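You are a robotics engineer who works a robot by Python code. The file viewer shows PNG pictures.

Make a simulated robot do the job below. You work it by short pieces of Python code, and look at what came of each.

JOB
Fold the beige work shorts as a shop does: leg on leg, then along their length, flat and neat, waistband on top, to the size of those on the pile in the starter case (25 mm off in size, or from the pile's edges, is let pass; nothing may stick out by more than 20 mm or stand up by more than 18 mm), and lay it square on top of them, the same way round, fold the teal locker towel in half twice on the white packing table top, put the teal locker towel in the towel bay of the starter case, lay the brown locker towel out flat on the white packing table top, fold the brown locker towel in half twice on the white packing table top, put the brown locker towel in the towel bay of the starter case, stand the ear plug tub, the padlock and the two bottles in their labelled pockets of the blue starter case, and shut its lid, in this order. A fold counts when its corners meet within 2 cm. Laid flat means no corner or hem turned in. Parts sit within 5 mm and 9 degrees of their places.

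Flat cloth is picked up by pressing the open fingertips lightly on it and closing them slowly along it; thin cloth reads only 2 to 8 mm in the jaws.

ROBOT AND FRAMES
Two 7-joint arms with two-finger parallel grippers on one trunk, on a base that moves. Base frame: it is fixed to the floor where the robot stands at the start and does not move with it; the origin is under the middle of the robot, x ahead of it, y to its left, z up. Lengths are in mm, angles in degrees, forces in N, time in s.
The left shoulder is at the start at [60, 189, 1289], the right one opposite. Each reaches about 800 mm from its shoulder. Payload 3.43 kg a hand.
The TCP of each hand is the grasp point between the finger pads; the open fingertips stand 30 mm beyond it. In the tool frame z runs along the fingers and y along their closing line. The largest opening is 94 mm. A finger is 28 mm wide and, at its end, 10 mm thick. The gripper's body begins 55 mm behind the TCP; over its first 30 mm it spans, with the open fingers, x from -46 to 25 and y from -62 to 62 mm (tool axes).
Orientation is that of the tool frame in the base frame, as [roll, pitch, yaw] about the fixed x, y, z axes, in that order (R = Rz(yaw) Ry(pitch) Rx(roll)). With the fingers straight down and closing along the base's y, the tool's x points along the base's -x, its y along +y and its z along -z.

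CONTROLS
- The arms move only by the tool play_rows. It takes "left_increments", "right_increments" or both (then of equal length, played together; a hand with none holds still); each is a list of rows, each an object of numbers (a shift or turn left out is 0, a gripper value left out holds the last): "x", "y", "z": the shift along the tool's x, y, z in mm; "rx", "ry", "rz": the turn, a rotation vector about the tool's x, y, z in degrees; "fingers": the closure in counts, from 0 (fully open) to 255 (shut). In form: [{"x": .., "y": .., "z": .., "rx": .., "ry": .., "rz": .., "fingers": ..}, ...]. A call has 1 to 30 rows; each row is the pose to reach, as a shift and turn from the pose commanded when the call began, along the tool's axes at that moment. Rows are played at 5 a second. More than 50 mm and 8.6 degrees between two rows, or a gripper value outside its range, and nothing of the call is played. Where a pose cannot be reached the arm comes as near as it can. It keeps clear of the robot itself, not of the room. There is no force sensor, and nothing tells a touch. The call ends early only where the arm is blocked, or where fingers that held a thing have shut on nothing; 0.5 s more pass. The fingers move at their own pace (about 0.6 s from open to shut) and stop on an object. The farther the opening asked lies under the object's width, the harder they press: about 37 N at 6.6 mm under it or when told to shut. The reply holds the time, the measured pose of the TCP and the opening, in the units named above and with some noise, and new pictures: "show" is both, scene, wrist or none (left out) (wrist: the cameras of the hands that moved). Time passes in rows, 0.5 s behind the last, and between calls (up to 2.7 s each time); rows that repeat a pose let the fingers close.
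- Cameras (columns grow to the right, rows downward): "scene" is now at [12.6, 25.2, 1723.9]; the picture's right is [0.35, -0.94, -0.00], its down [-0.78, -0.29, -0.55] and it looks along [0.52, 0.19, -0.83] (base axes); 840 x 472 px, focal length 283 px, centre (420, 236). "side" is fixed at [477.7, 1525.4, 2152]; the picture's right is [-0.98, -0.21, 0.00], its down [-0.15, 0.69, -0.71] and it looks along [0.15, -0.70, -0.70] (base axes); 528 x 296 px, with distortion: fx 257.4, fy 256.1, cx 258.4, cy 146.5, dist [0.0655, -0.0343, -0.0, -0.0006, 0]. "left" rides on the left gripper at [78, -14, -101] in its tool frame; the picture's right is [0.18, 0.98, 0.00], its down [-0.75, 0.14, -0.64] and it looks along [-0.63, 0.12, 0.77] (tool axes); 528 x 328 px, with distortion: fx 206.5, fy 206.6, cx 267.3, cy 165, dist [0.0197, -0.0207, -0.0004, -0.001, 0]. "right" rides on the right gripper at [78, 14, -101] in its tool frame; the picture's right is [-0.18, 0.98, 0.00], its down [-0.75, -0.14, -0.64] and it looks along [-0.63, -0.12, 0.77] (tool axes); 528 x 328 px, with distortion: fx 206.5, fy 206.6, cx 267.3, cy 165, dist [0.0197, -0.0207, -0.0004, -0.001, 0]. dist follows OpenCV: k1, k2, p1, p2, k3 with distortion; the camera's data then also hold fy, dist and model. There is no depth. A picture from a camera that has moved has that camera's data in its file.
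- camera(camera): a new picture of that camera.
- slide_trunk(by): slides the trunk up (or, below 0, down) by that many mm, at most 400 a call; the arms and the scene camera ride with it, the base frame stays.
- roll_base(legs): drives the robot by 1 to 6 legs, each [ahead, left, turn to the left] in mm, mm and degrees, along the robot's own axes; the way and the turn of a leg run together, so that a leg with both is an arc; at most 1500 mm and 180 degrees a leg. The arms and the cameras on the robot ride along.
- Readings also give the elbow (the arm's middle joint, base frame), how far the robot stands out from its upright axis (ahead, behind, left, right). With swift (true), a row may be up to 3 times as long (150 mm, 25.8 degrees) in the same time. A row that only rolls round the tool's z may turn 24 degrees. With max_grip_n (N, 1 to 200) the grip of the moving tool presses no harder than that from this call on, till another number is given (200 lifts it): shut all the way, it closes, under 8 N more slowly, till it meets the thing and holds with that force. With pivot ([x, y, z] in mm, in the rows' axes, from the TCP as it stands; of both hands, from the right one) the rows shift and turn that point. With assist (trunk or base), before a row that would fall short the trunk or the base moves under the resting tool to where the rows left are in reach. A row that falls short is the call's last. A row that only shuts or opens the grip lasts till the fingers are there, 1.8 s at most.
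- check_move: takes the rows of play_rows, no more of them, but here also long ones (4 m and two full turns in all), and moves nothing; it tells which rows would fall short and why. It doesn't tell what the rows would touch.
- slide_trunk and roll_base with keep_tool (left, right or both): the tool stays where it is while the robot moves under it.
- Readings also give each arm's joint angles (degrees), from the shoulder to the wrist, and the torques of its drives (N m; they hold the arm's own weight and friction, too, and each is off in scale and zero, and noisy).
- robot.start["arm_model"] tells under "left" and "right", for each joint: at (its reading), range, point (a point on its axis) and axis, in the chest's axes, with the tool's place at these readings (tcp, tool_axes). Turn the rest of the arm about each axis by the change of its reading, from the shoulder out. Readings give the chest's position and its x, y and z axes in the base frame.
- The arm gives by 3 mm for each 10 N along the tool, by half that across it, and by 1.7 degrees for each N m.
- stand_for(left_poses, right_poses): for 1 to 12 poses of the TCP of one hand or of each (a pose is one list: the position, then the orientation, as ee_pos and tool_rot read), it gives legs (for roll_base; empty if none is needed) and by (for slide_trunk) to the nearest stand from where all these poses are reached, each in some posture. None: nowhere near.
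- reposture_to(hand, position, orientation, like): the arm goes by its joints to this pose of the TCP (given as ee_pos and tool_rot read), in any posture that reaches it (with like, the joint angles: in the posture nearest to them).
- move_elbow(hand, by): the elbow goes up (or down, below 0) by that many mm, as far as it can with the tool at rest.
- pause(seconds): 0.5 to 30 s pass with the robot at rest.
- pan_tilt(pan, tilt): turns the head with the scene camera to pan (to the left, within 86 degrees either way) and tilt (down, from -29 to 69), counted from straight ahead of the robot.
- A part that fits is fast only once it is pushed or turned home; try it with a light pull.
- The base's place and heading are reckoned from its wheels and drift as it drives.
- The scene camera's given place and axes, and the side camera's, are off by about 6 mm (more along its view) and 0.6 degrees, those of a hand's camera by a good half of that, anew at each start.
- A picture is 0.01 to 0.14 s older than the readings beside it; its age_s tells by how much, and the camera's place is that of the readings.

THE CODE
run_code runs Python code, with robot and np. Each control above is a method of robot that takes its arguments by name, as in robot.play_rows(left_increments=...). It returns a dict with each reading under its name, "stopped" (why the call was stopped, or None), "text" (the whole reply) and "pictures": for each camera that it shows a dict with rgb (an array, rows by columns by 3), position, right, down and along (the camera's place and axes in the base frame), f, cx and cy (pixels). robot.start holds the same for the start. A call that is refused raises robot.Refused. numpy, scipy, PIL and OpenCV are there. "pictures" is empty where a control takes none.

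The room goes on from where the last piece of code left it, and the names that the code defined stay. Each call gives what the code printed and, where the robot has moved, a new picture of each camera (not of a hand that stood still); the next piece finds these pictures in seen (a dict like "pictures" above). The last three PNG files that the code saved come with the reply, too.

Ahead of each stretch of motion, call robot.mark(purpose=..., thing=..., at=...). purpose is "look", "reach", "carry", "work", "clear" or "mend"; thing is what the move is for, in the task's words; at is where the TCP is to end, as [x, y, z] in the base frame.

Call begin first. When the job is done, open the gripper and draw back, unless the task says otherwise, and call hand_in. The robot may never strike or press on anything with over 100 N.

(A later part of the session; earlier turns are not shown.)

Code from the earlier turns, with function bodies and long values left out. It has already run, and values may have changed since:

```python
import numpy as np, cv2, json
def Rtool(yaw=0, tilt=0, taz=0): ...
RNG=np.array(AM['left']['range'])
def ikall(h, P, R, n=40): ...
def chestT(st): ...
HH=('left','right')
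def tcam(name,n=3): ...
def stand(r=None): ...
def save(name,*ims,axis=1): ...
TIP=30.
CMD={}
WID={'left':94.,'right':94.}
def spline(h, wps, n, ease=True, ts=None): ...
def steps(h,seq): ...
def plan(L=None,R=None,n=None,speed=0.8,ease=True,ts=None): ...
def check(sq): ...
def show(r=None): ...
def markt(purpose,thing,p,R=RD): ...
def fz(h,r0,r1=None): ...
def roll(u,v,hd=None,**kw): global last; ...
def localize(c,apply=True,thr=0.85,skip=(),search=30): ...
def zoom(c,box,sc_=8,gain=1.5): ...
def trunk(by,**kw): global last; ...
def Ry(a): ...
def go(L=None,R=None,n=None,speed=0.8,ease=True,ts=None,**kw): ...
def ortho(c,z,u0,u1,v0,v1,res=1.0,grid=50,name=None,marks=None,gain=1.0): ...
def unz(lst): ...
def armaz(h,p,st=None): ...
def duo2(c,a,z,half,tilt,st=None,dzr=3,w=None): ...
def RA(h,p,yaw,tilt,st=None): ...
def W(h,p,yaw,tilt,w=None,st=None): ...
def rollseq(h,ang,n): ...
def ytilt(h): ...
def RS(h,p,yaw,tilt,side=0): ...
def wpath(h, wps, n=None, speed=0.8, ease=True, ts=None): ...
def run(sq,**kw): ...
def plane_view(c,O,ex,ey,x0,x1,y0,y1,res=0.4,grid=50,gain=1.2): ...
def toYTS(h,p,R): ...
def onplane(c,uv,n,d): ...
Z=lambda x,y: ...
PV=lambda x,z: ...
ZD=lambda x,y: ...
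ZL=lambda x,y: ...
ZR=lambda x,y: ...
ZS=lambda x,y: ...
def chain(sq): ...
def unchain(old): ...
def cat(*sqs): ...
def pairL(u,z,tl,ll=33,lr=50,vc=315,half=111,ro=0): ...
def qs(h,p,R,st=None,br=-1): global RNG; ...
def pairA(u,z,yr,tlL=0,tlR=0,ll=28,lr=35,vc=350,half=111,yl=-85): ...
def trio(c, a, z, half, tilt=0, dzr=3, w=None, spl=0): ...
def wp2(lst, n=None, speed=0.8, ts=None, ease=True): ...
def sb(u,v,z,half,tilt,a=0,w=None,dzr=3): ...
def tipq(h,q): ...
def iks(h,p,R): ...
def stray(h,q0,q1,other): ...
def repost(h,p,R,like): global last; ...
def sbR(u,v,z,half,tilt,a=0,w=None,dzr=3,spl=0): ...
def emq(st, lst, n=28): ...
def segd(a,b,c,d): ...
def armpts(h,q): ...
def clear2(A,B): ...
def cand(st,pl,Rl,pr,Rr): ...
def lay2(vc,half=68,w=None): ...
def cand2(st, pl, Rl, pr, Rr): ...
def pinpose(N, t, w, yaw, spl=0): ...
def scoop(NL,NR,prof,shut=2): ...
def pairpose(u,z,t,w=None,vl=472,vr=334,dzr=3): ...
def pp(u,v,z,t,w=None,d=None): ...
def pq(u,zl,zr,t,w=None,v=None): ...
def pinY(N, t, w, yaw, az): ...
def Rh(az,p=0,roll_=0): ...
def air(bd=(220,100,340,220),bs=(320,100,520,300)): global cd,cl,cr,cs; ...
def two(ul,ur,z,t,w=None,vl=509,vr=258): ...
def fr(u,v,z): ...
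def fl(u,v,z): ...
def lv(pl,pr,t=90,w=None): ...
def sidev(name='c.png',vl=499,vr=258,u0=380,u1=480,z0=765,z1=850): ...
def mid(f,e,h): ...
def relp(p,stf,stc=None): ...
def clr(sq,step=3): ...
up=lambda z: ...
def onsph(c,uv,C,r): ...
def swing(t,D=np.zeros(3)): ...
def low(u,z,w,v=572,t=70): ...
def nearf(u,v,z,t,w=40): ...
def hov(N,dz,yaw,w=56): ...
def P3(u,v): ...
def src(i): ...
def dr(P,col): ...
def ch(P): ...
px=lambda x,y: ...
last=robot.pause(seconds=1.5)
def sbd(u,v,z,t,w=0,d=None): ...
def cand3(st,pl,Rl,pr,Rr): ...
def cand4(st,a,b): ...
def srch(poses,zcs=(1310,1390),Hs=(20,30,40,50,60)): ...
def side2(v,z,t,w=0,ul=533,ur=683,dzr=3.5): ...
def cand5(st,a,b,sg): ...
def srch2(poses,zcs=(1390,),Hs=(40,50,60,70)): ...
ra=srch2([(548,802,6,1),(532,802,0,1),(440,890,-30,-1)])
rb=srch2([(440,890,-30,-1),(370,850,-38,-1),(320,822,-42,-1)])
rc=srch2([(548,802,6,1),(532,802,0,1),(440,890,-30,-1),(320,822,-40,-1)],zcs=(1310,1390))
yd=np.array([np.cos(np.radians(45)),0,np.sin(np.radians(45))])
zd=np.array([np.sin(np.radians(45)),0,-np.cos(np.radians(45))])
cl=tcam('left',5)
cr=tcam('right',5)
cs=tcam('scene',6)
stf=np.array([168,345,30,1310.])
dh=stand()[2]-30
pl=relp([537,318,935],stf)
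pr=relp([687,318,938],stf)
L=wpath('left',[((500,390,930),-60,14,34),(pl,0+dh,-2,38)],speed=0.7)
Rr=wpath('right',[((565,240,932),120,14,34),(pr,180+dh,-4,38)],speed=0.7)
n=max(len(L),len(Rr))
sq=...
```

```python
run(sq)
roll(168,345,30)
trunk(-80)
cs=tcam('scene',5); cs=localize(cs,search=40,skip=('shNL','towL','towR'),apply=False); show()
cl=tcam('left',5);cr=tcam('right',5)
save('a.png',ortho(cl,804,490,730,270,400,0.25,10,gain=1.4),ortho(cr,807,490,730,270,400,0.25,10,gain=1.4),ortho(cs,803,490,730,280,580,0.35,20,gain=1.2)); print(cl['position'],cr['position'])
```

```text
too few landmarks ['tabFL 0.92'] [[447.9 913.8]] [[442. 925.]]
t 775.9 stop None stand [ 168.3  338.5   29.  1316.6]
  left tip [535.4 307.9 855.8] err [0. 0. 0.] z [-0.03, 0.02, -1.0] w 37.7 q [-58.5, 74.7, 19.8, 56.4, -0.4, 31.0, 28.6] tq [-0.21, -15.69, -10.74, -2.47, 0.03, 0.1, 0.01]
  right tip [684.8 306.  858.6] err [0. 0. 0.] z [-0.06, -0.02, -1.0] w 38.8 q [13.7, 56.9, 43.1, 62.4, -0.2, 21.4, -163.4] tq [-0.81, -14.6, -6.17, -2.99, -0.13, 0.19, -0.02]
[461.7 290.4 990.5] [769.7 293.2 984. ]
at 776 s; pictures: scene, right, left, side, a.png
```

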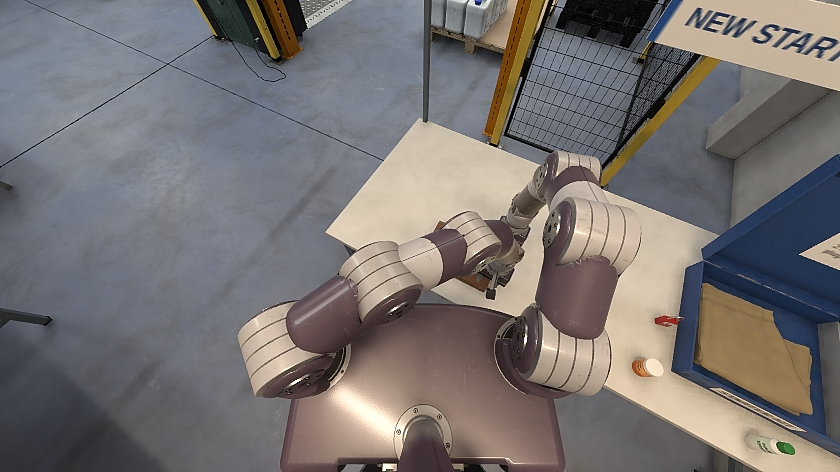

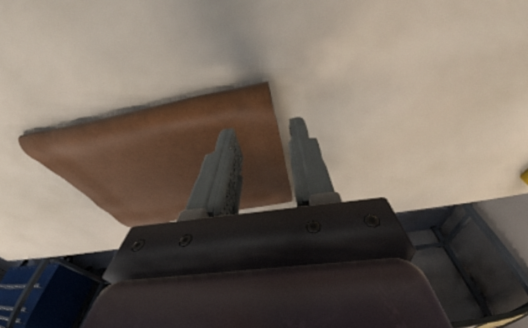

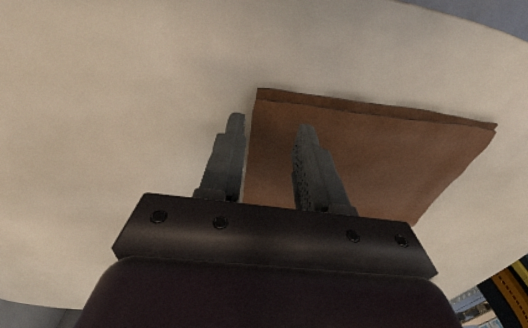

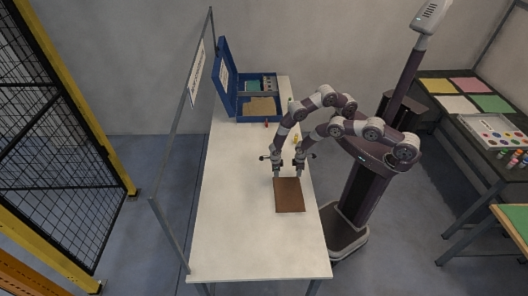

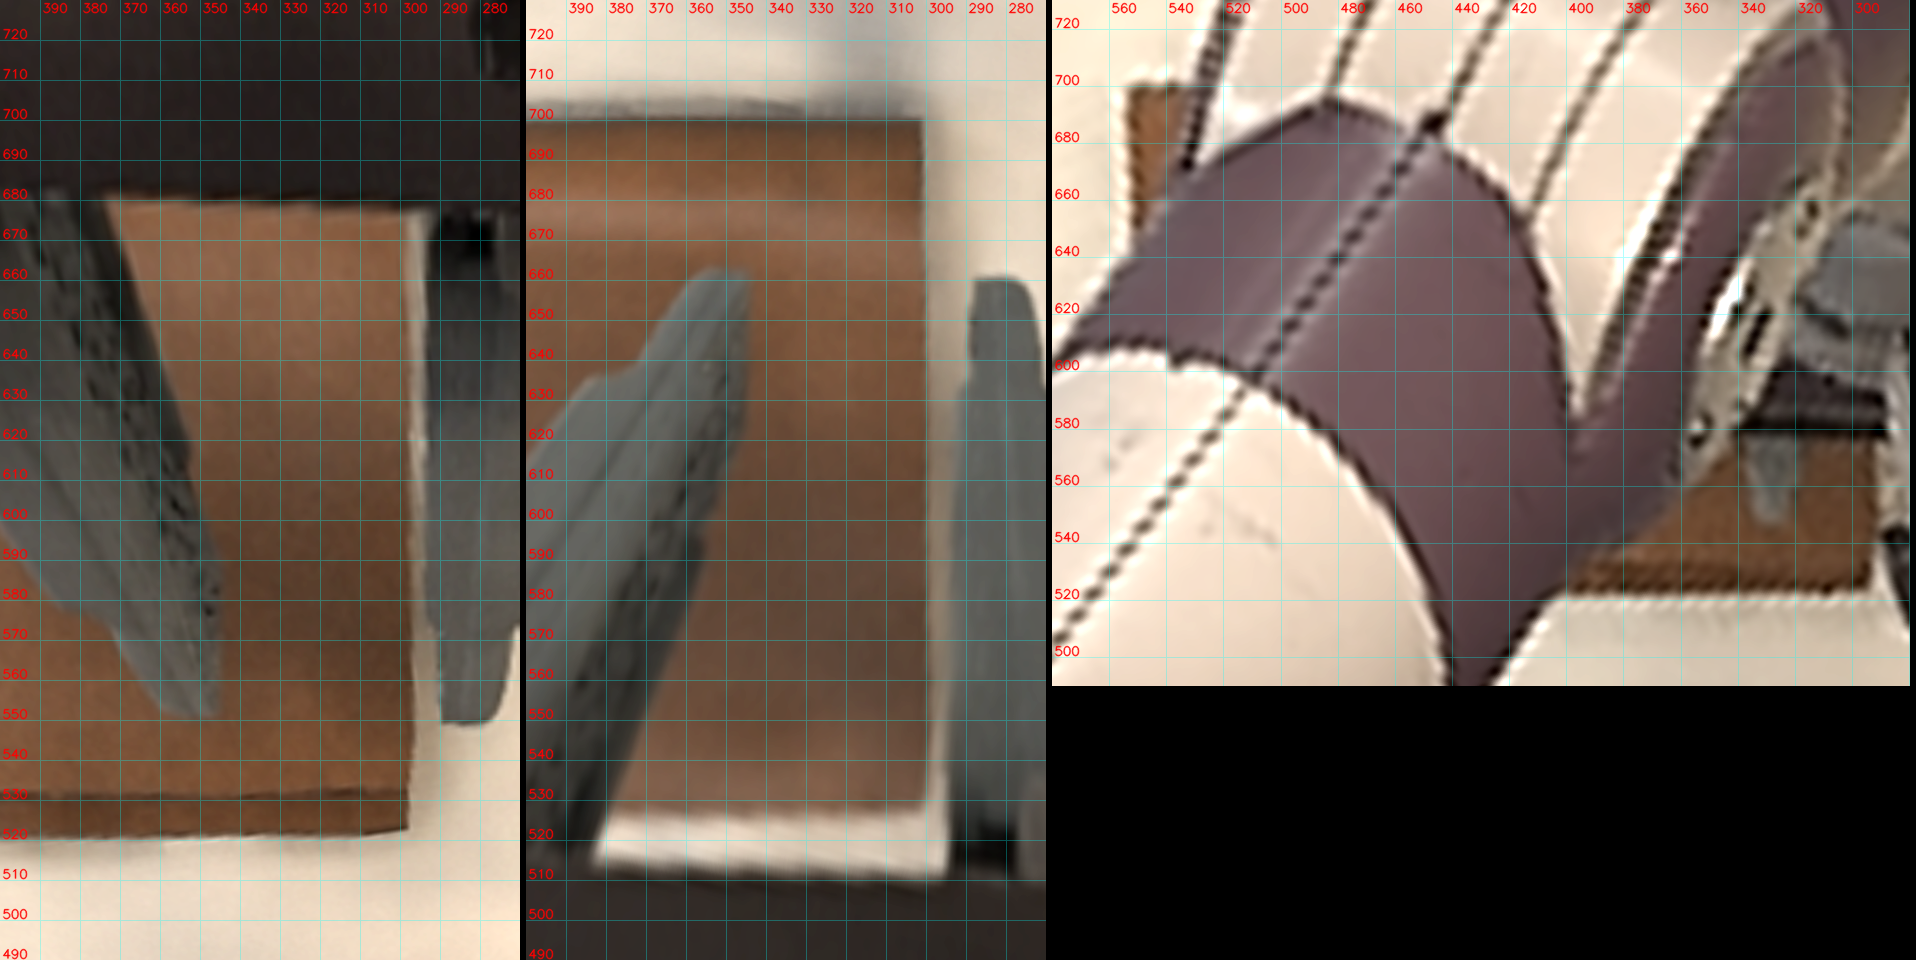

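```python
NL=np.array([539.5,297.5+26-2.2,803.2]); NR=np.array([688.5,301+26-4,807.2])
a=pinY(NL,9,35,0,-90); b=pinY(NR,9,35,180,-90)
r0=last
s1=plan([(a[0]+[0,0,16],a[1],35),a],[(b[0]+[0,0,16],b[1],35),b],n=8)
pf=[(9,35),(10,30),(11,26)]
s2={'left':[pinY(NL,t,w,0,-90) for t,w in pf],'right':[pinY(NR,t,w,180,-90) for t,w in pf]}
sq=cat(s1,s2); print(clr(sq,3))
run(sq); show(); print(fz('left',r0),fz('right',r0))
cl=tcam('left',4);cr=tcam('right',4)
save('a.png',zoom(cl,(200,70,340,180),6,1.6),zoom(cr,(200,70,340,180),6,1.7))
```

```text
[(148, 35, -13), (141, 41, 15), (140, 42, 16), (140, 45, 17)]
Traceback (most recent call last):
  File "code345", line 8, in <module>
    run(sq); show(); print(fz('left',r0),fz('right',r0))
    ~~~^^^^
  File "code94", line 29, in run
    if 'every row is in reach' not in t: raise NotMoved(t)
                                         ^^^^^^^^^^^^^^^^^
NotMoved: left hand would fall short: row 6, 7, 8, 9, 10, 11 (row 6: the arm would meet the robot's body; short by 5.0 mm and 1.0 degrees; the last pose is in reach with the trunk moved by -50.0 mm; with assist the robot looks for a place from which the rows are in reach)
right hand would fall short: row 5, 6, 7, 8, 9, 10, 11 (row 5: joint 4, 7 at its end (1 is at the shoulder); short by 10.0 mm and 3.0 degrees; another posture of the arm reaches the last pose; with assist the robot looks for a place from which the rows are in reach)
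at 776 s; pictures: scene, side
```

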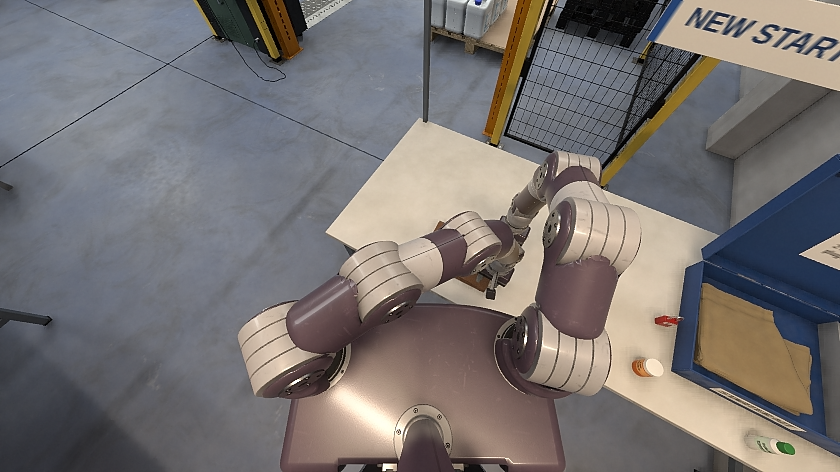

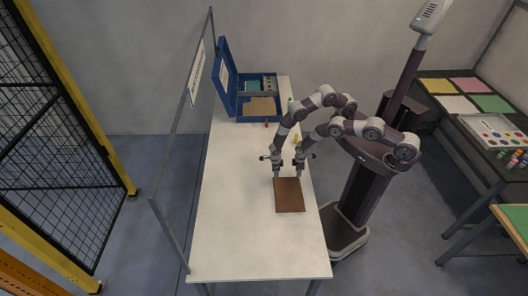

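```python
print(RNG.tolist(), robot.start['arm_model']['right']['joints'][6] if 'joints' in robot.start['arm_model']['right'] else robot.start['arm_model']['right'])
def side2(v,z,t,w=0,ul=539.5,ur=688.5,dzr=3.5):
    return (np.array([ul,v,z],float),Rtool(0,t,-90),w),(np.array([ur,v,z+dzr],float),Rtool(180,t,-90),w)
def cand4(st,a,b):
    Rs,o=chestT(st); S={}
    for h,(p,R) in(('left',a[:2]),('right',b[:2])):
        pc=Rs.T@(np.array(p,float)-R[:,2]*TIP-o)
        if pc[0]<290: return None
        s=[x for x in ikall(h,pc,Rs.T@R,60) if x[0][5]>0 and abs(x[0][4])<100 and 15<x[0][2]<55 and abs(x[0][6])<169 and (x[0][1]<80 or x[0][0]>-35)]
        if not s: return None
        S[h]=min(s,key=lambda x:abs(x[0][2]-36))[0]
    return S['left'],S['right'],float(np.min(clear2(armpts('left',S['left']),armpts('right',S['right']))))
def srch(poses,zcs,Hs):
    res=[]
    for H in Hs:
      for bu in range(100,400,25):
        for bv in range(-30,480,30):
          for zc in zcs:
            st=np.array([bu,bv,H,zc],float); out=[]
            for v,z,t in poses:
                a,b=side2(v,z,t); c=cand4(st,a,b)
                if c is None: break
                out.append(c)
            if len(out)==len(poses):
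                q6=np.array([[c[0][5],c[1][5]] for c in out]); sc_=min(q6.min()-5,55-q6.max(),(min(c[2] for c in out)-120)*0.6,min(min(c[0][3],c[1][3]) for c in out)-22,170+min(c[1][6] for c in out))
                res.append((round(float(sc_),1),H,bu,bv,zc,[(int(c[0][0]),int(c[0][1]),int(c[0][5]),'|',int(c[1][4]),int(c[1][5]),int(c[1][6]),int(c[2])) for c in out]))
    res.sort(key=lambda r:-r[0]); return res
r1=srch([(308,802,-8),(323,802,0),(370,862,8)],(1250,1316),(30,40,50,60))
for r in r1[:14]: print(r)
```

```text
[[-129.0, 129.0], [-18.0, 155.0], [-26.0, 95.0], [2.0, 147.0], [-164.0, 164.0], [-115.0, 55.0], [-172.0, 172.0]] {'at': [26.25, 40.52, 3.51, 88.81, 0.14, 46.59, -26.32], 'range': [[-129.0, 129.0], [-18.0, 155.0], [-26.0, 95.0], [2.0, 147.0], [-164.0, 164.0], [-115.0, 55.0], [-172.0, 172.0]], 'point': [[57.7, -188.6, -99.5], [57.5, -188.6, 0.5], [149.8, -234.2, 121.4], [270.9, -294.0, 211.7], [349.1, -332.5, 178.4], [470.3, -392.2, 53.6], [471.1, -392.4, -16.4]], 'axis': [[0.0019, -0.0002, -1.0], [0.4423, 0.8969, 0.0007], [0.4423, 0.8969, 0.0007], [0.4423, 0.8969, 0.0007], [0.659, -0.3244, -0.6786], [0.4437, 0.8962, 0.0025], [0.0117, -0.003, -0.9999]], 'slides': [False, False, False, False, False, False, False], 'tcp': [472.7, -392.8, -151.4], 'tool_axes': [[-0.9999, 0.0004, -0.0117], [0.0004, 1.0, -0.003], [0.0117, -0.003, -0.9999]]}
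(8.0, 30, 175, 330, 1250, [(-61, 69, 38, '|', 37, 13, 155, 142), (-55, 64, 29, '|', 0, 13, -160, 141), (-46, 49, 23, '|', -14, 28, -137, 134)])
(7.8, 30, 175, 270, 1316, [(-54, 78, 32, '|', 35, 12, 165, 142), (-48, 75, 23, '|', 0, 18, -153, 138), (-38, 61, 19, '|', -11, 33, -133, 133)])
(7.7, 30, 175, 300, 1250, [(-57, 67, 34, '|', 37, 12, 160, 142), (-52, 64, 25, '|', 0, 16, -156, 140), (-42, 49, 22, '|', -12, 31, -135, 133)])
(7.6, 40, 150, 300, 1250, [(-63, 78, 46, '|', 38, 12, 154, 142), (-58, 72, 38, '|', 0, 14, -160, 140), (-49, 55, 35, '|', -14, 29, -138, 133)])
(7.2, 40, 150, 270, 1250, [(-60, 75, 42, '|', 34, 13, 163, 141), (-55, 69, 36, '|', 0, 17, -156, 139), (-45, 55, 34, '|', -12, 32, -136, 132)])
(7.2, 40, 200, 120, 1316, [(-43, 72, 22, '|', 23, 15, -162, 140), (-37, 72, 20, '|', 0, 29, -136, 136), (-26, 64, 24, '|', -6, 47, -124, 132)])
(7.1, 50, 225, 60, 1316, [(-43, 75, 21, '|', 27, 12, -160, 144), (-37, 75, 23, '|', 0, 26, -129, 140), (-27, 67, 33, '|', -6, 47, -119, 137)])
(6.5, 50, 150, 180, 1250, [(-58, 75, 42, '|', 38, 11, 167, 143), (-52, 72, 41, '|', 0, 21, -148, 137), (-43, 61, 44, '|', -9, 38, -131, 131)])
(6.4, 40, 175, 240, 1250, [(-58, 67, 34, '|', 40, 11, 162, 143), (-52, 64, 28, '|', 0, 15, -151, 141), (-42, 52, 28, '|', -11, 32, -131, 135)])
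(6.2, 30, 200, 240, 1250, [(-52, 61, 23, '|', 40, 11, 166, 143), (-45, 58, 16, '|', 0, 17, -147, 140), (-34, 46, 17, '|', -10, 37, -130, 132)])
(6.1, 30, 200, 240, 1316, [(-52, 72, 24, '|', 40, 11, 166, 143), (-45, 69, 16, '|', 0, 18, -147, 140), (-34, 58, 14, '|', -10, 35, -130, 132)])
(6.0, 30, 175, 270, 1250, [(-54, 64, 31, '|', 35, 12, 166, 142), (-48, 61, 23, '|', 0, 19, -153, 137), (-38, 49, 21, '|', -10, 36, -135, 130)])
(5.9, 40, 175, 210, 1250, [(-54, 64, 33, '|', 40, 10, 166, 143), (-48, 64, 26, '|', 0, 19, -147, 139), (-38, 52, 28, '|', -10, 36, -130, 133)])
(5.6, 30, 200, 270, 1250, [(-55, 61, 26, '|', 44, 10, 158, 144), (-49, 58, 18, '|', 0, 14, -151, 142), (-38, 46, 17, '|', -12, 31, -131, 136)])
at 776 s; pictures: none, as the robot has not moved
```

```python
def rep(st,poses):
    out=[]
    for v,z,t in poses:
        a,b=side2(v,z,t); c=cand4(np.array(st,float),a,b)
        out.append(None if c is None else (np.round(c[0][[0,1,3,4,5]]).astype(int).tolist(),np.round(c[1][[0,1,3,4,5,6]]).astype(int).tolist(),int(c[2])))
    print(st); [print('   ',o) for o in out]
for st in ([170,235,30,1316],[170,210,30,1316],[185,190,34,1316],[160,220,33,1316]): rep(st,[(308,802,-8),(323,802,0),(400,878,3)])
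for st in ([185,420,30,1316],[200,400,33,1316],[210,340,40,1316],[200,370,38,1316]): rep(st,[(400,878,3),(490,850,12),(535,818,16),(428+22,812,-9)])
```

```text
[170, 235, 30, 1316]
    None
    ([-44, 73, 43, 0, 24], [-1, 76, 48, 0, 24, -149], 135)
    ([-32, 58, 67, 9, 20], [-10, 67, 37, -4, 40, -137], 126)
[170, 210, 30, 1316]
    ([-47, 76, 45, -17, 28], [2, 70, 34, 18, 24, -168], 131)
    ([-41, 73, 47, 0, 22], [-4, 76, 35, 0, 30, -146], 130)
    ([-29, 58, 67, 9, 20], [-12, 73, 38, -3, 43, -136], 125)
[185, 190, 34, 1316]
    ([-48, 76, 51, -19, 24], [3, 67, 39, 20, 20, -168], 136)
    ([-42, 73, 51, 0, 20], [-2, 76, 49, 0, 23, -144], 137)
    ([-29, 58, 67, 9, 20], [-11, 70, 41, -3, 40, -133], 130)
[160, 220, 33, 1316]
    None
    ([-44, 76, 38, 0, 28], [2, 76, 43, 0, 26, -149], 133)
    ([-33, 61, 62, 8, 24], [-7, 70, 39, -4, 41, -137], 126)
[185, 420, 30, 1316]
    ([-57, 61, 55, 6, 26], [10, 55, 78, -12, 14, -149], 142)
    ([-40, 64, 65, 40, 19], [-5, 67, 55, -18, 33, -129], 136)
    ([-32, 70, 59, 48, 22], [-11, 82, 30, -16, 48, -127], 127)
    ([-57, 76, 43, -15, 32], [10, 67, 63, 44, 12, 157], 143)
[200, 400, 33, 1316]
    None
    ([-40, 64, 69, 44, 17], [-5, 64, 54, -18, 32, -126], 138)
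    ([-32, 70, 61, 49, 22], [-11, 79, 27, -15, 49, -125], 129)
    ([-57, 73, 46, -17, 29], [10, 67, 70, 63, 9, 140], 145)
[210, 340, 40, 1316]
    ([-55, 58, 63, 8, 21], [10, 52, 81, -14, 11, -136], 145)
    ([-38, 64, 64, 35, 21], [-4, 67, 56, -16, 33, -122], 140)
    ([-29, 70, 50, 35, 28], [-10, 85, 35, -14, 49, -120], 135)
    ([-55, 73, 53, -22, 24], [10, 67, 71, 74, 8, 137], 146)
[200, 370, 38, 1316]
    None
    ([-40, 64, 63, 35, 21], [-3, 64, 53, -17, 33, -124], 138)
    ([-32, 70, 51, 38, 27], [-8, 82, 36, -15, 47, -122], 134)
    ([-57, 73, 44, -18, 29], [12, 67, 71, 69, 9, 137], 146)
at 776 s; pictures: none, as the robot has not moved
```

```python
roll(170,190,31,keep_tool='both'); print(last['text'][-30:]); show()
cl=tcam('left',5);cr=tcam('right',5)
save('a.png',ortho(cl,804,490,600,270,370,0.125,10,gain=1.4),ortho(cr,807,620,730,270,370,0.125,10,gain=1.4)); print(cl['position'],cr['position'])
```

```text
]
head pan, tilt: [-0.1, 62.1]
t 779.5 stop None stand [ 173.6  189.8   31.5 1315.4]
  left tip [535.5 306.2 855.2] err [0. 0. 0.] z [-0.03, 0.02, -1.0] w 37.7 q [-42.2, 65.9, 27.7, 67.6, -2.1, 20.4, 11.9] tq [-1.31, -14.32, -10.41, -2.01, -0.06, 0.16, 0.13]
  right tip [685.8 304.4 859. ] err [0. 0. 0.] z [-0.06, -0.02, -1.0] w 38.8 q [-2.1, 65.8, 34.6, 51.7, 2.3, 31.4, -147.8] tq [-0.22, -15.61, -6.97, -3.49, -0.15, 0.09, -0.01]
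[461.4 288.9 989.4] [770.8 291.6 984.3]
at 779 s; pictures: scene, side, a.png
```

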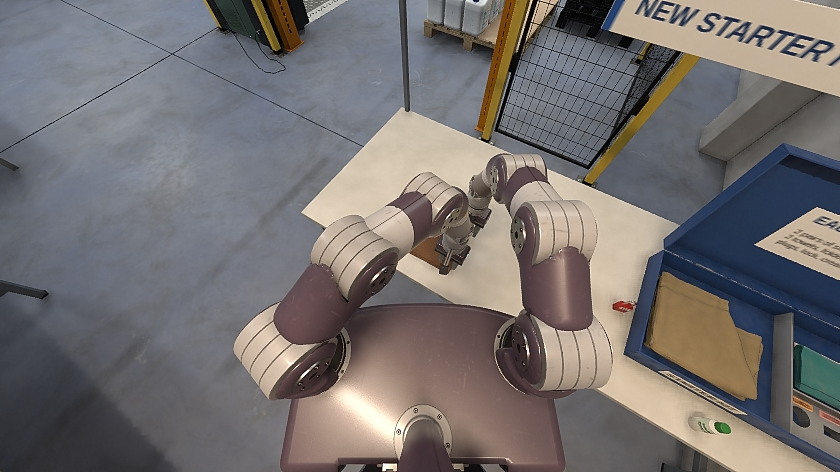

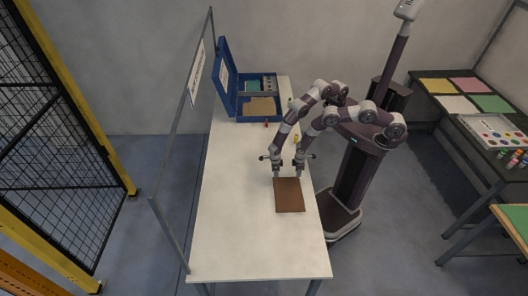

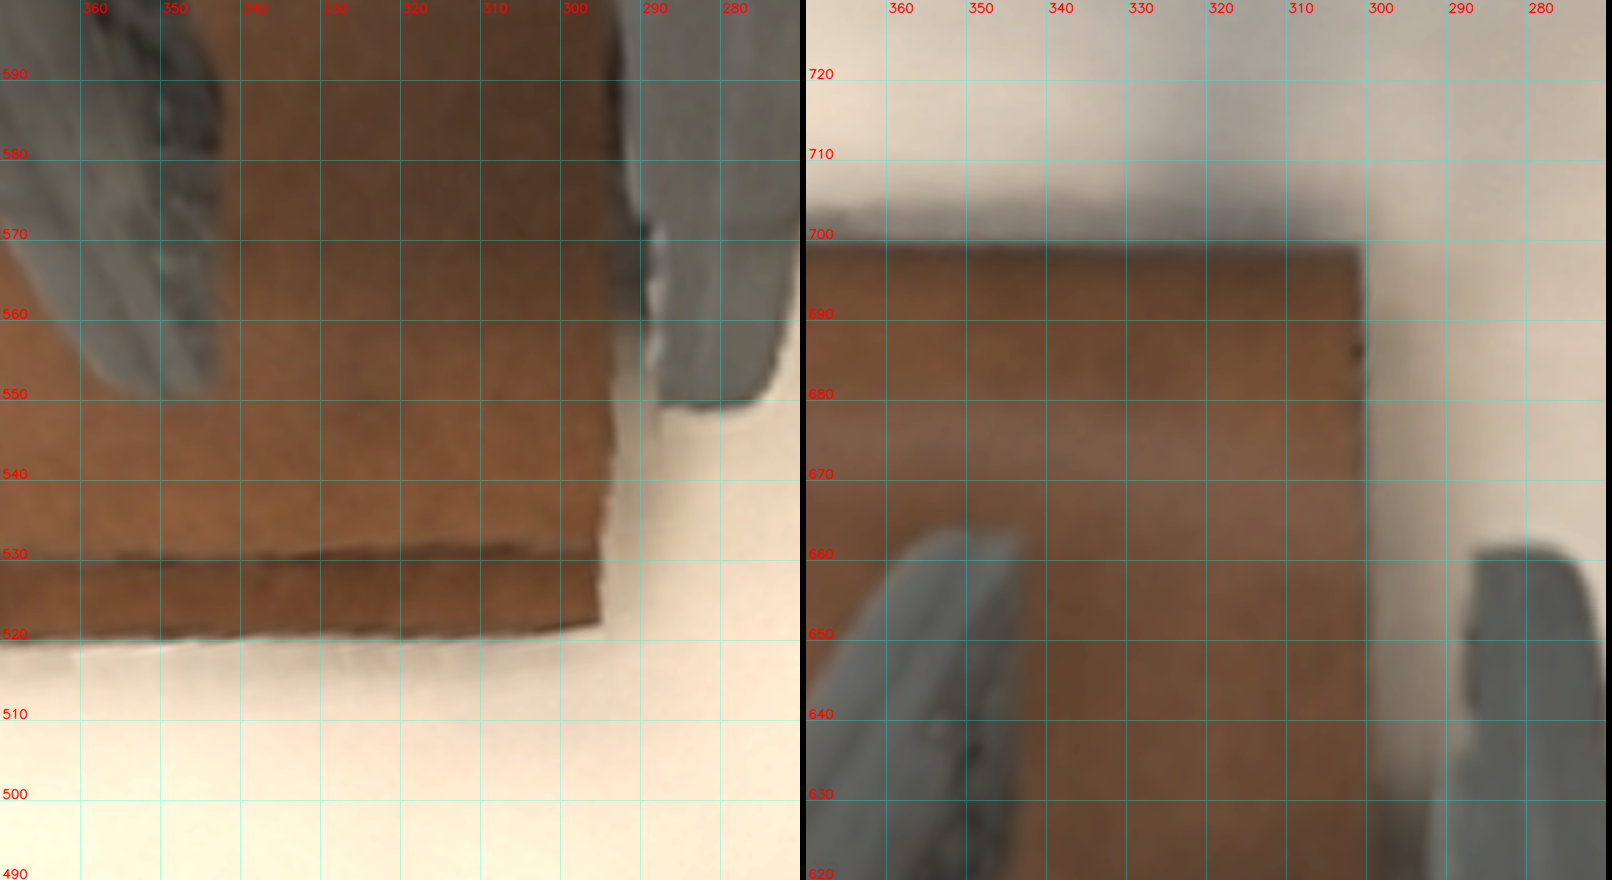

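```python
NL=np.array([539.5,318.4,803.0]); NR=np.array([688.3,323,807.0])
a=pinY(NL,8,35,0,-90); b=pinY(NR,8,35,180,-90)
r0=last
s1=plan([(a[0]+[0,0,16],a[1],35),a],[(b[0]+[0,0,16],b[1],35),b],n=8)
pf=[(8,35),(9,30),(9,26)]
s2={'left':[pinY(NL,t,w,0,-90) for t,w in pf],'right':[pinY(NR,t,w,180,-90) for t,w in pf]}
sq=cat(s1,s2); print(clr(sq,3))
run(sq); show(); print(fz('left',r0),fz('right',r0))
cl=tcam('left',4);cr=tcam('right',4)
save('a.png',zoom(cl,(200,70,340,180),6,1.6),zoom(cr,(200,70,340,180),6,1.7))
```

```text
[(140, 22, 26), (137, 24, 20), (137, 24, 18), (135, 25, 20)]
t 781.9 stop None stand [ 173.5  189.8   31.5 1315.3]
  left tip [540.4 304.4 801.7] err [ 0.9 -1.1  0.7] z [0.0, 0.16, -0.99] w 25.8 q [-46.7, 77.9, 26.4, 55.1, -21.7, 24.3, 35.4] tq [0.51, -13.97, -8.64, -1.05, -0.1, 0.14, 0.08]
  right tip [688.6 310.1 806. ] err [ 0.3 -0.1  1. ] z [0.0, 0.16, -0.99] w 25.8 q [0.8, 71.5, 40.4, 44.9, 23.0, 19.8, -171.1] tq [-1.28, -13.35, -5.84, -3.43, -0.14, -0.06, 0.06]
(np.float64(2.7944261223850972), [1.82, 0.35, 1.77, 0.96, -0.04, -0.02, -0.05]) (np.float64(4.393420424397373), [-1.06, 2.26, 1.13, 0.06, 0.01, -0.15, 0.07])
at 782 s; pictures: scene, right, left, side, a.png
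```

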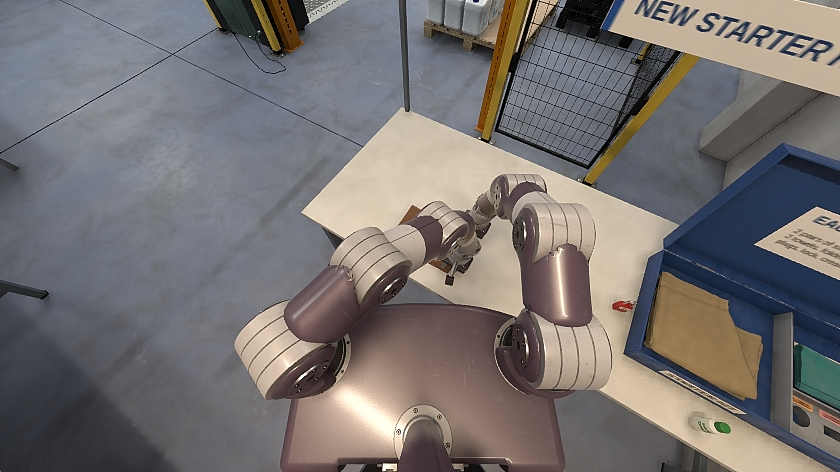

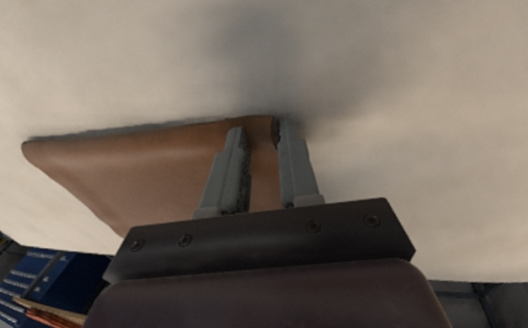

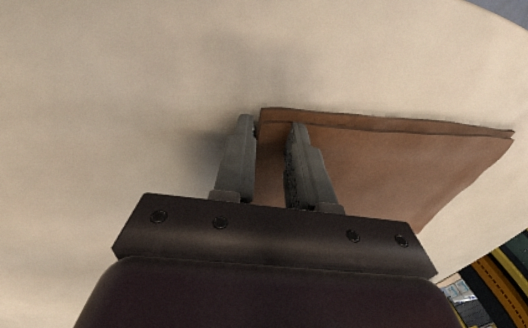

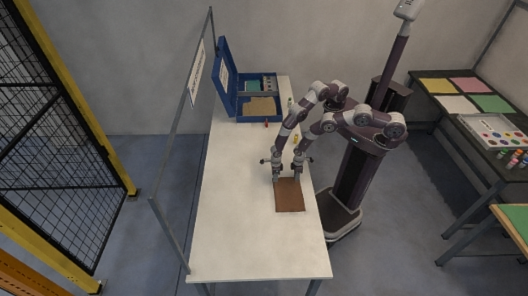

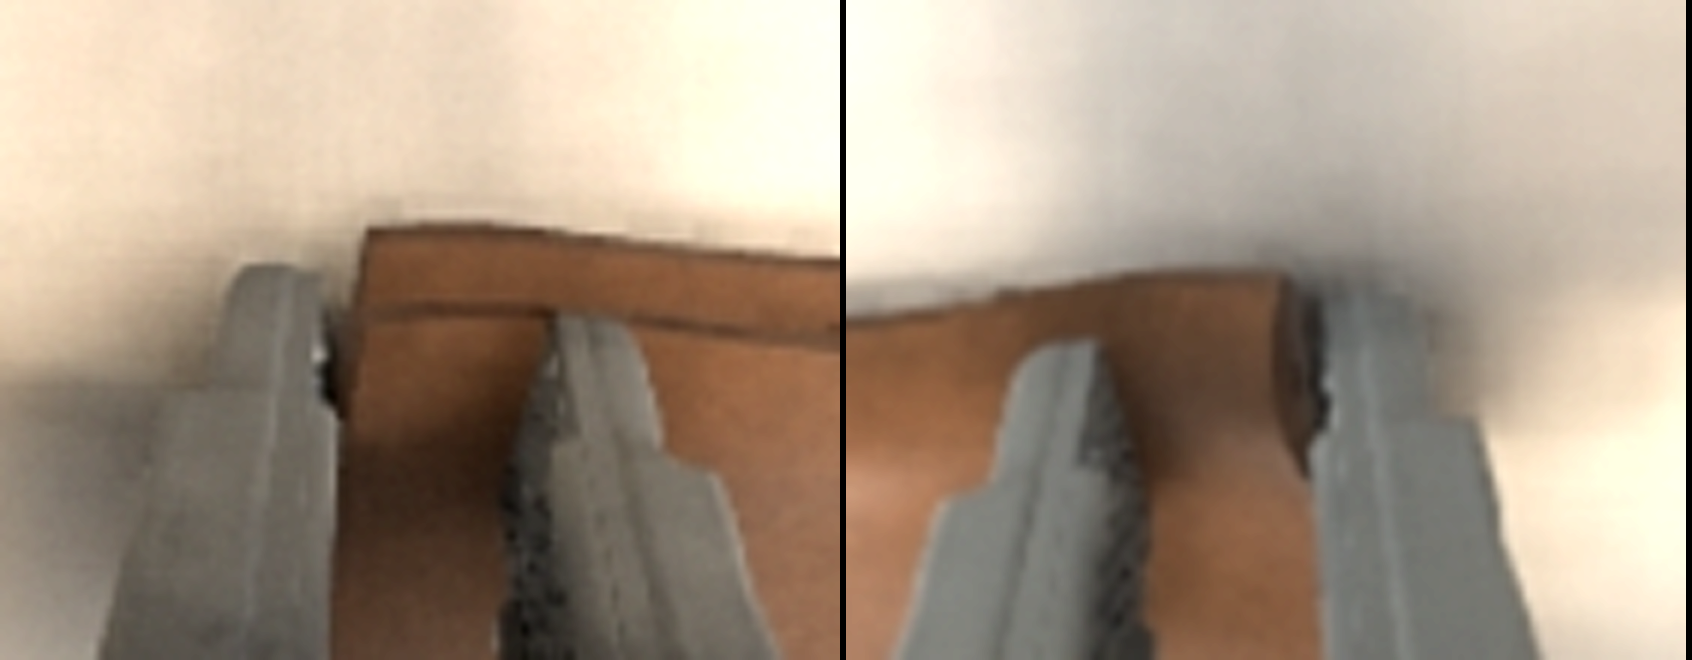

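```python
r0=last
NL2=NL-[0,0,1.4]; NR2=NR-[0,0,1.4]
pf=[(8.5,26),(8,22),(6,19),(3,15.5),(1,12),(0,8),(0,5),(0,5),(0,5)]
sq={'left':[pinY(NL2,t,w,0,-90) for t,w in pf],'right':[pinY(NR2,t,w,180,-90) for t,w in pf]}
for h in HH: sq[h][-3:]=[(p,R,0) for p,R,w in sq[h][-3:]]
run(sq); show(); print(fz('left',r0),fz('right',r0))
cl=tcam('left',4);cr=tcam('right',4)
save('a.png',zoom(cl,(200,70,340,180),6,1.6),zoom(cr,(200,70,340,180),6,1.7))
```

```text
t 783.8 stop None stand [ 173.6  189.9   31.5 1315.4]
  left tip [541.5 315.  804.7] err [ 2.  -0.9  3.1] z [0.01, 0.0, -1.0] w 8.5 q [-40.4, 76.3, 25.5, 60.2, -0.5, 17.7, 9.5] tq [0.68, -11.57, -6.41, -0.23, -0.06, 0.33, -0.02]
  right tip [690.1 321.1 811.4] err [1.8 0.6 5.8] z [0.0, 0.01, -1.0] w 5.4 q [-4.1, 76.7, 30.9, 45.1, 0.2, 27.0, -144.8] tq [-1.35, -9.89, -4.12, -2.08, 0.0, -0.27, 0.13]
(np.float64(6.4884276302570605), [0.17, 2.4, 2.23, 0.82, 0.04, 0.19, -0.1]) (np.float64(7.202732390789244), [-0.07, 3.46, 1.72, 1.35, 0.14, -0.21, 0.07])
at 784 s; pictures: scene, right, left, side, a.png
```

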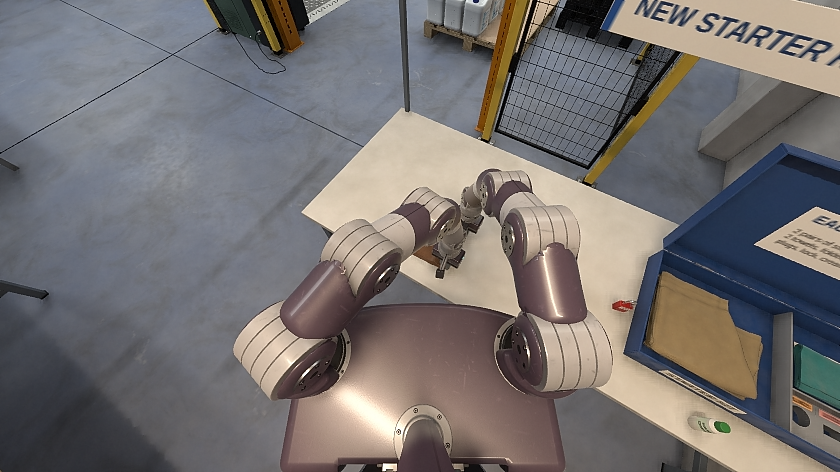

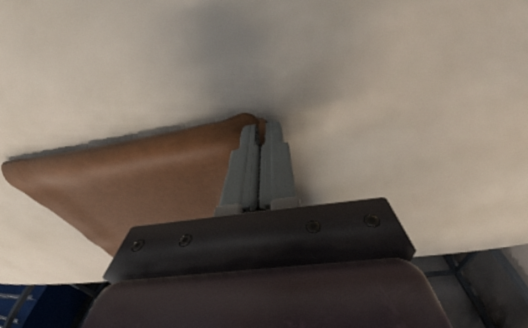

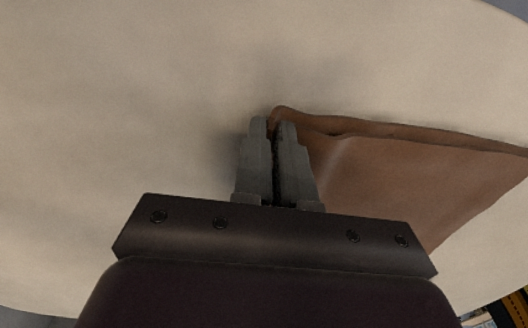

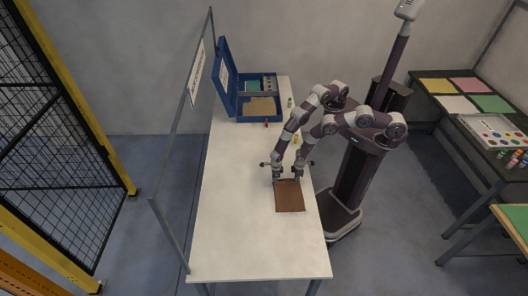

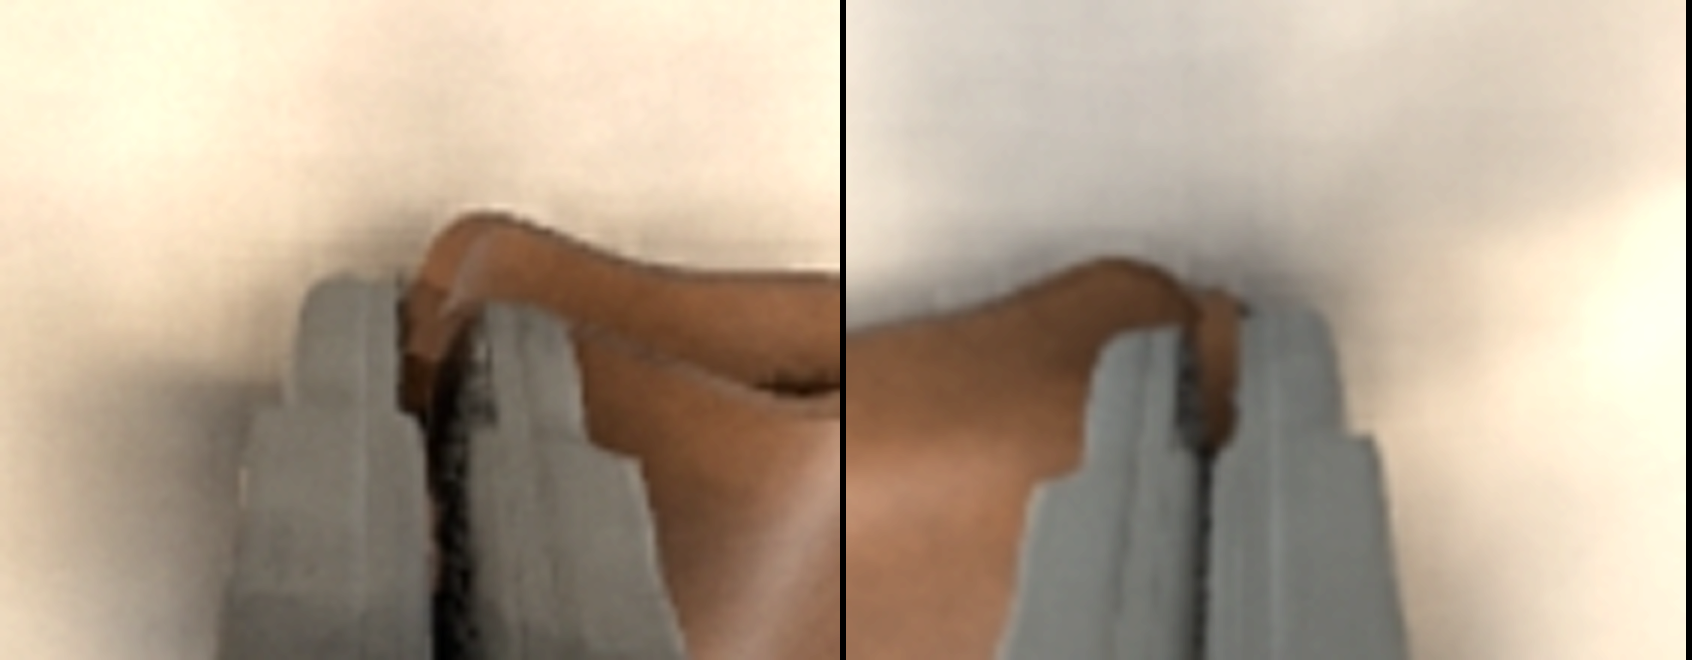

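```python
cl=tcam('left',8); A0=zoom(cl,(235,85,375,185),8,1.7)
markt('work','brown locker towel',(539.5,532,818),Rtool(0,15,-90))
def s2d(v,z,t,w=0,du=0,dv=5.5,ul=539.5,sep=149):
    return (np.array([ul+du,v,z],float),Rtool(0,t,-90),w),(np.array([ul+du+sep,v+dv,z+3.5],float),Rtool(180,t,-90),w)
go(*unz([s2d(326,828,0)]),n=4); show()
cl=tcam('left',8);cr=tcam('right',6)
save('a.png',zoom(cl,(220,60,380,180),5.6,1.7),zoom(cr,(170,60,330,180),5.6,1.7)); save('b.png',A0)
```

```text
t 785.1 stop None stand [ 173.6  189.9   31.5 1315.1]
  left tip [539.9 326.6 828.3] err [0.4 0.6 0.3] z [0.0, 0.0, -1.0] w 4.1 q [-39.0, 70.5, 27.3, 65.1, -0.2, 16.9, 7.8] tq [-0.86, -13.7, -9.98, -1.7, -0.06, 0.27, 0.14]
  right tip [688.1 331.7 831.5] err [-0.4  0.2  0. ] z [-0.0, 0.0, -1.0] w 4.8 q [-5.3, 72.6, 31.7, 47.8, 0.4, 28.0, -143.6] tq [-0.07, -15.45, -7.04, -4.11, -0.11, -0.05, -0.06]
at 785 s; pictures: scene, right, left, side, a.png, b.png
```

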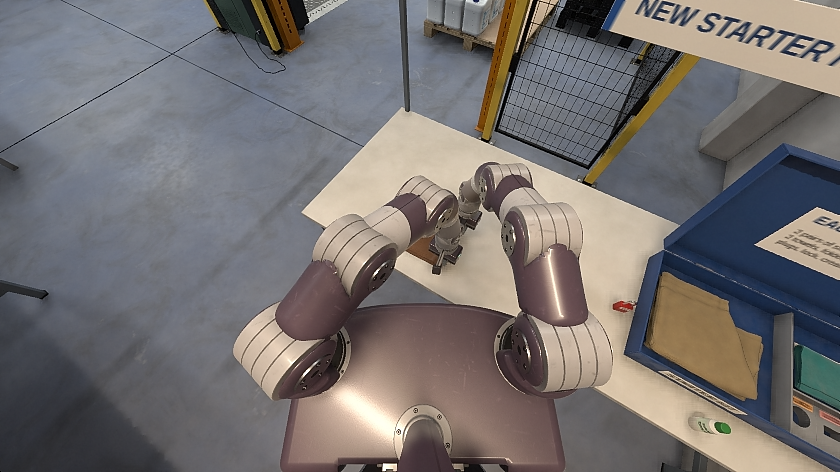

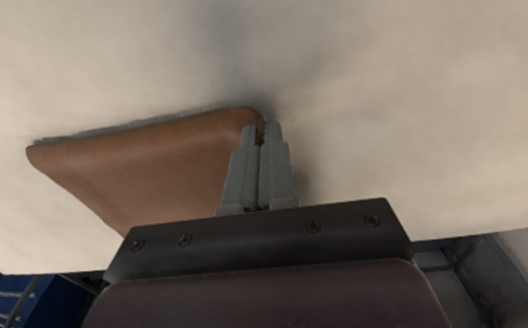

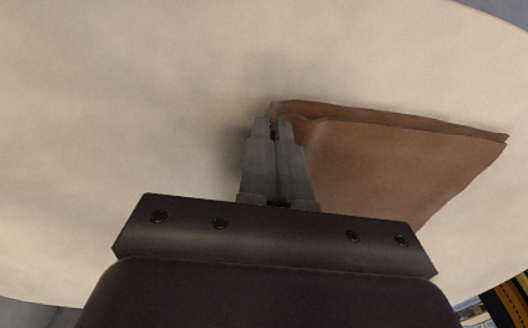

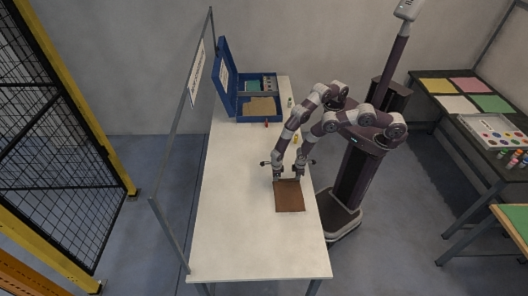

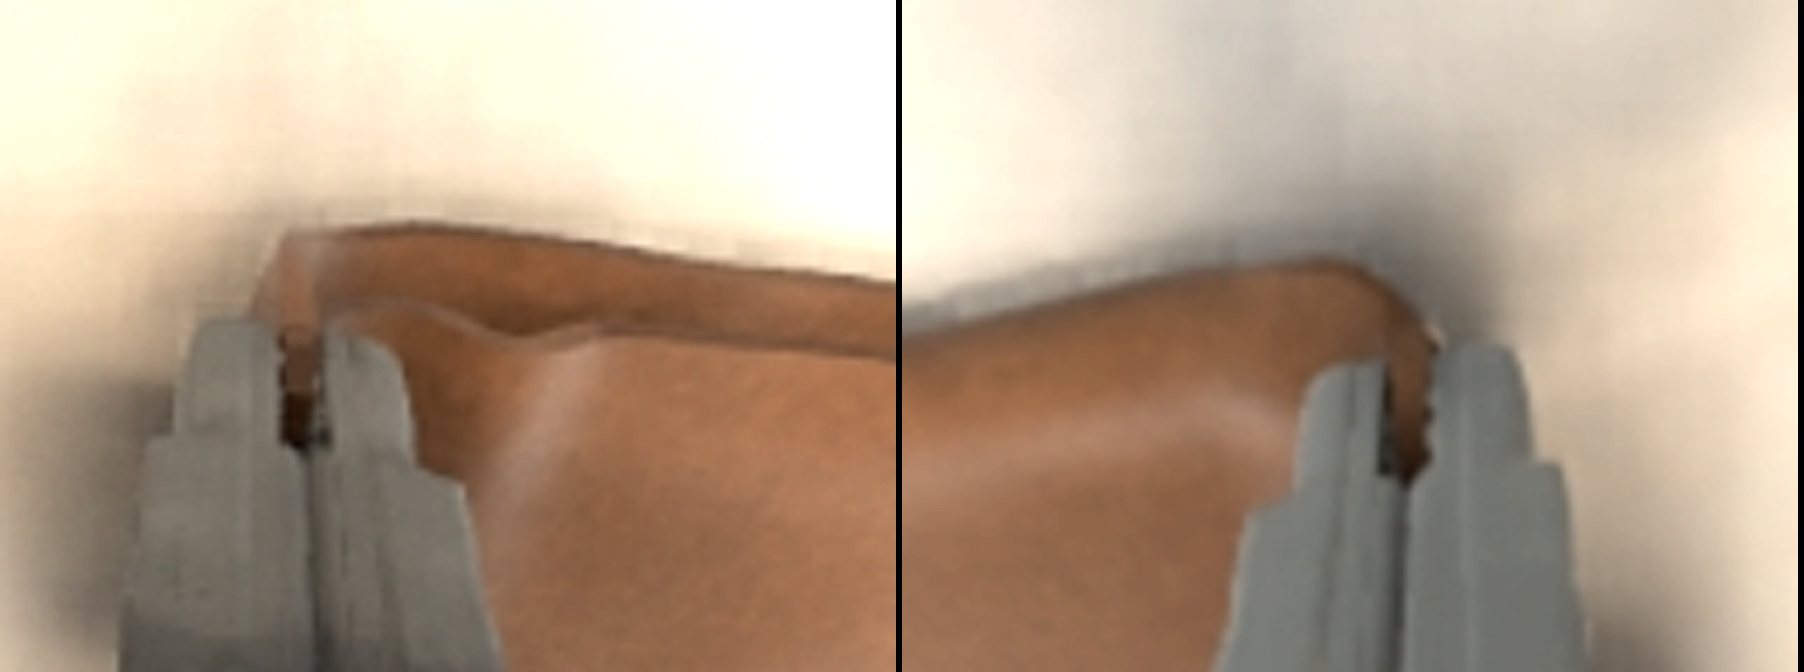

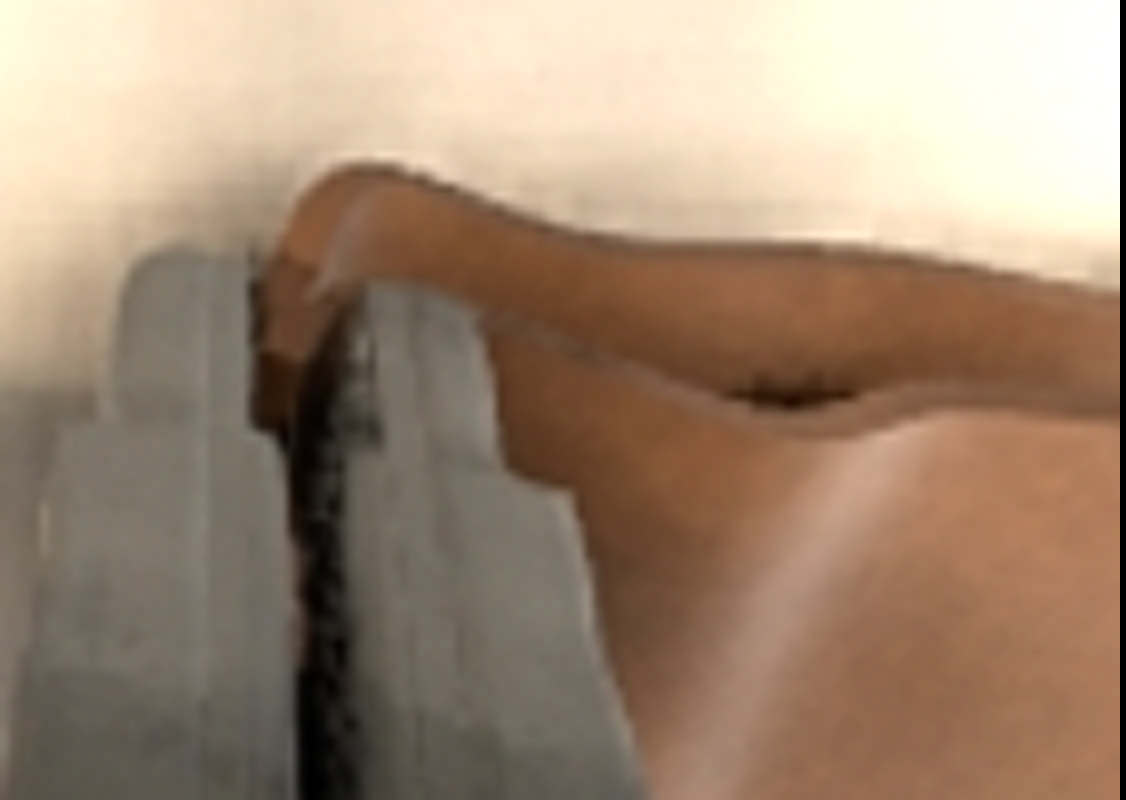

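```python
for st in ([200,385,33,1316],[205,400,33,1316],[190,420,30,1316]): rep(st,[(398,876,5),(480,850,12),(526,818,16)])
sq=plan(*unz([s2d(352,856,2),s2d(398,876,5)]),speed=0.45); print(len(sq['left']),clr(sq,2))
run(sq)
roll(198,400,32,keep_tool='both'); print(last['text'][-30:]); show()
WID['left']=WID['right']=0
cl=tcam('left',5);cr=tcam('right',5)
save('a.png',zoom(cl,(210,30,450,200),3.8,1.6),zoom(cr,(90,30,330,200),3.8,1.7))
save('b.png',ortho(cl,804,490,730,400,580,0.25,10,gain=1.4),ortho(cr,808,490,730,400,580,0.25,10,gain=1.4)); print(cl['position'],cr['position'])
```

```text
[200, 385, 33, 1316]
    ([-55, 58, 61, 13, 21], [8, 55, 80, -20, 13, -135], 144)
    ([-40, 61, 64, 40, 19], [-6, 64, 52, -17, 33, -126], 137)
    ([-31, 70, 61, 48, 22], [-12, 82, 36, -16, 46, -123], 132)
[205, 400, 33, 1316]
    None
    ([-42, 61, 65, 43, 18], [-5, 64, 60, -20, 29, -124], 140)
    ([-33, 70, 64, 52, 20], [-11, 76, 28, -16, 47, -124], 130)
[190, 420, 30, 1316]
    ([-56, 61, 58, 11, 23], [9, 55, 78, -19, 14, -141], 143)
    ([-42, 64, 67, 42, 18], [-5, 64, 54, -19, 32, -129], 136)
    ([-33, 70, 61, 51, 21], [-11, 79, 31, -17, 46, -126], 128)
5 [(130, 17, 33), (125, 19, 43), (124, 20, 47)]
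]
head pan, tilt: [-0.1, 62.1]
t 791.3 stop None stand [ 197.3  398.7   31.9 1315.4]
  left tip [538.7 398.  876.1] err [0. 0. 0.] z [-0.0, -0.08, -1.0] w 4.1 q [-55.8, 63.3, 26.2, 70.4, 14.1, 18.4, 10.4] tq [-0.34, -14.89, -9.45, -0.92, 0.19, 0.17, -0.03]
  right tip [686.7 403.7 879.1] err [0. 0. 0.] z [-0.0, -0.08, -1.0] w 4.8 q [7.6, 49.4, 45.8, 71.5, -16.2, 15.9, -139.9] tq [-0.8, -12.95, -7.12, -2.82, -0.17, 0.08, 0.11]
[ 461.   393.3 1009.3] [ 763.9  400.7 1010. ]
at 791 s; pictures: scene, right, left, side, a.png, b.png
```

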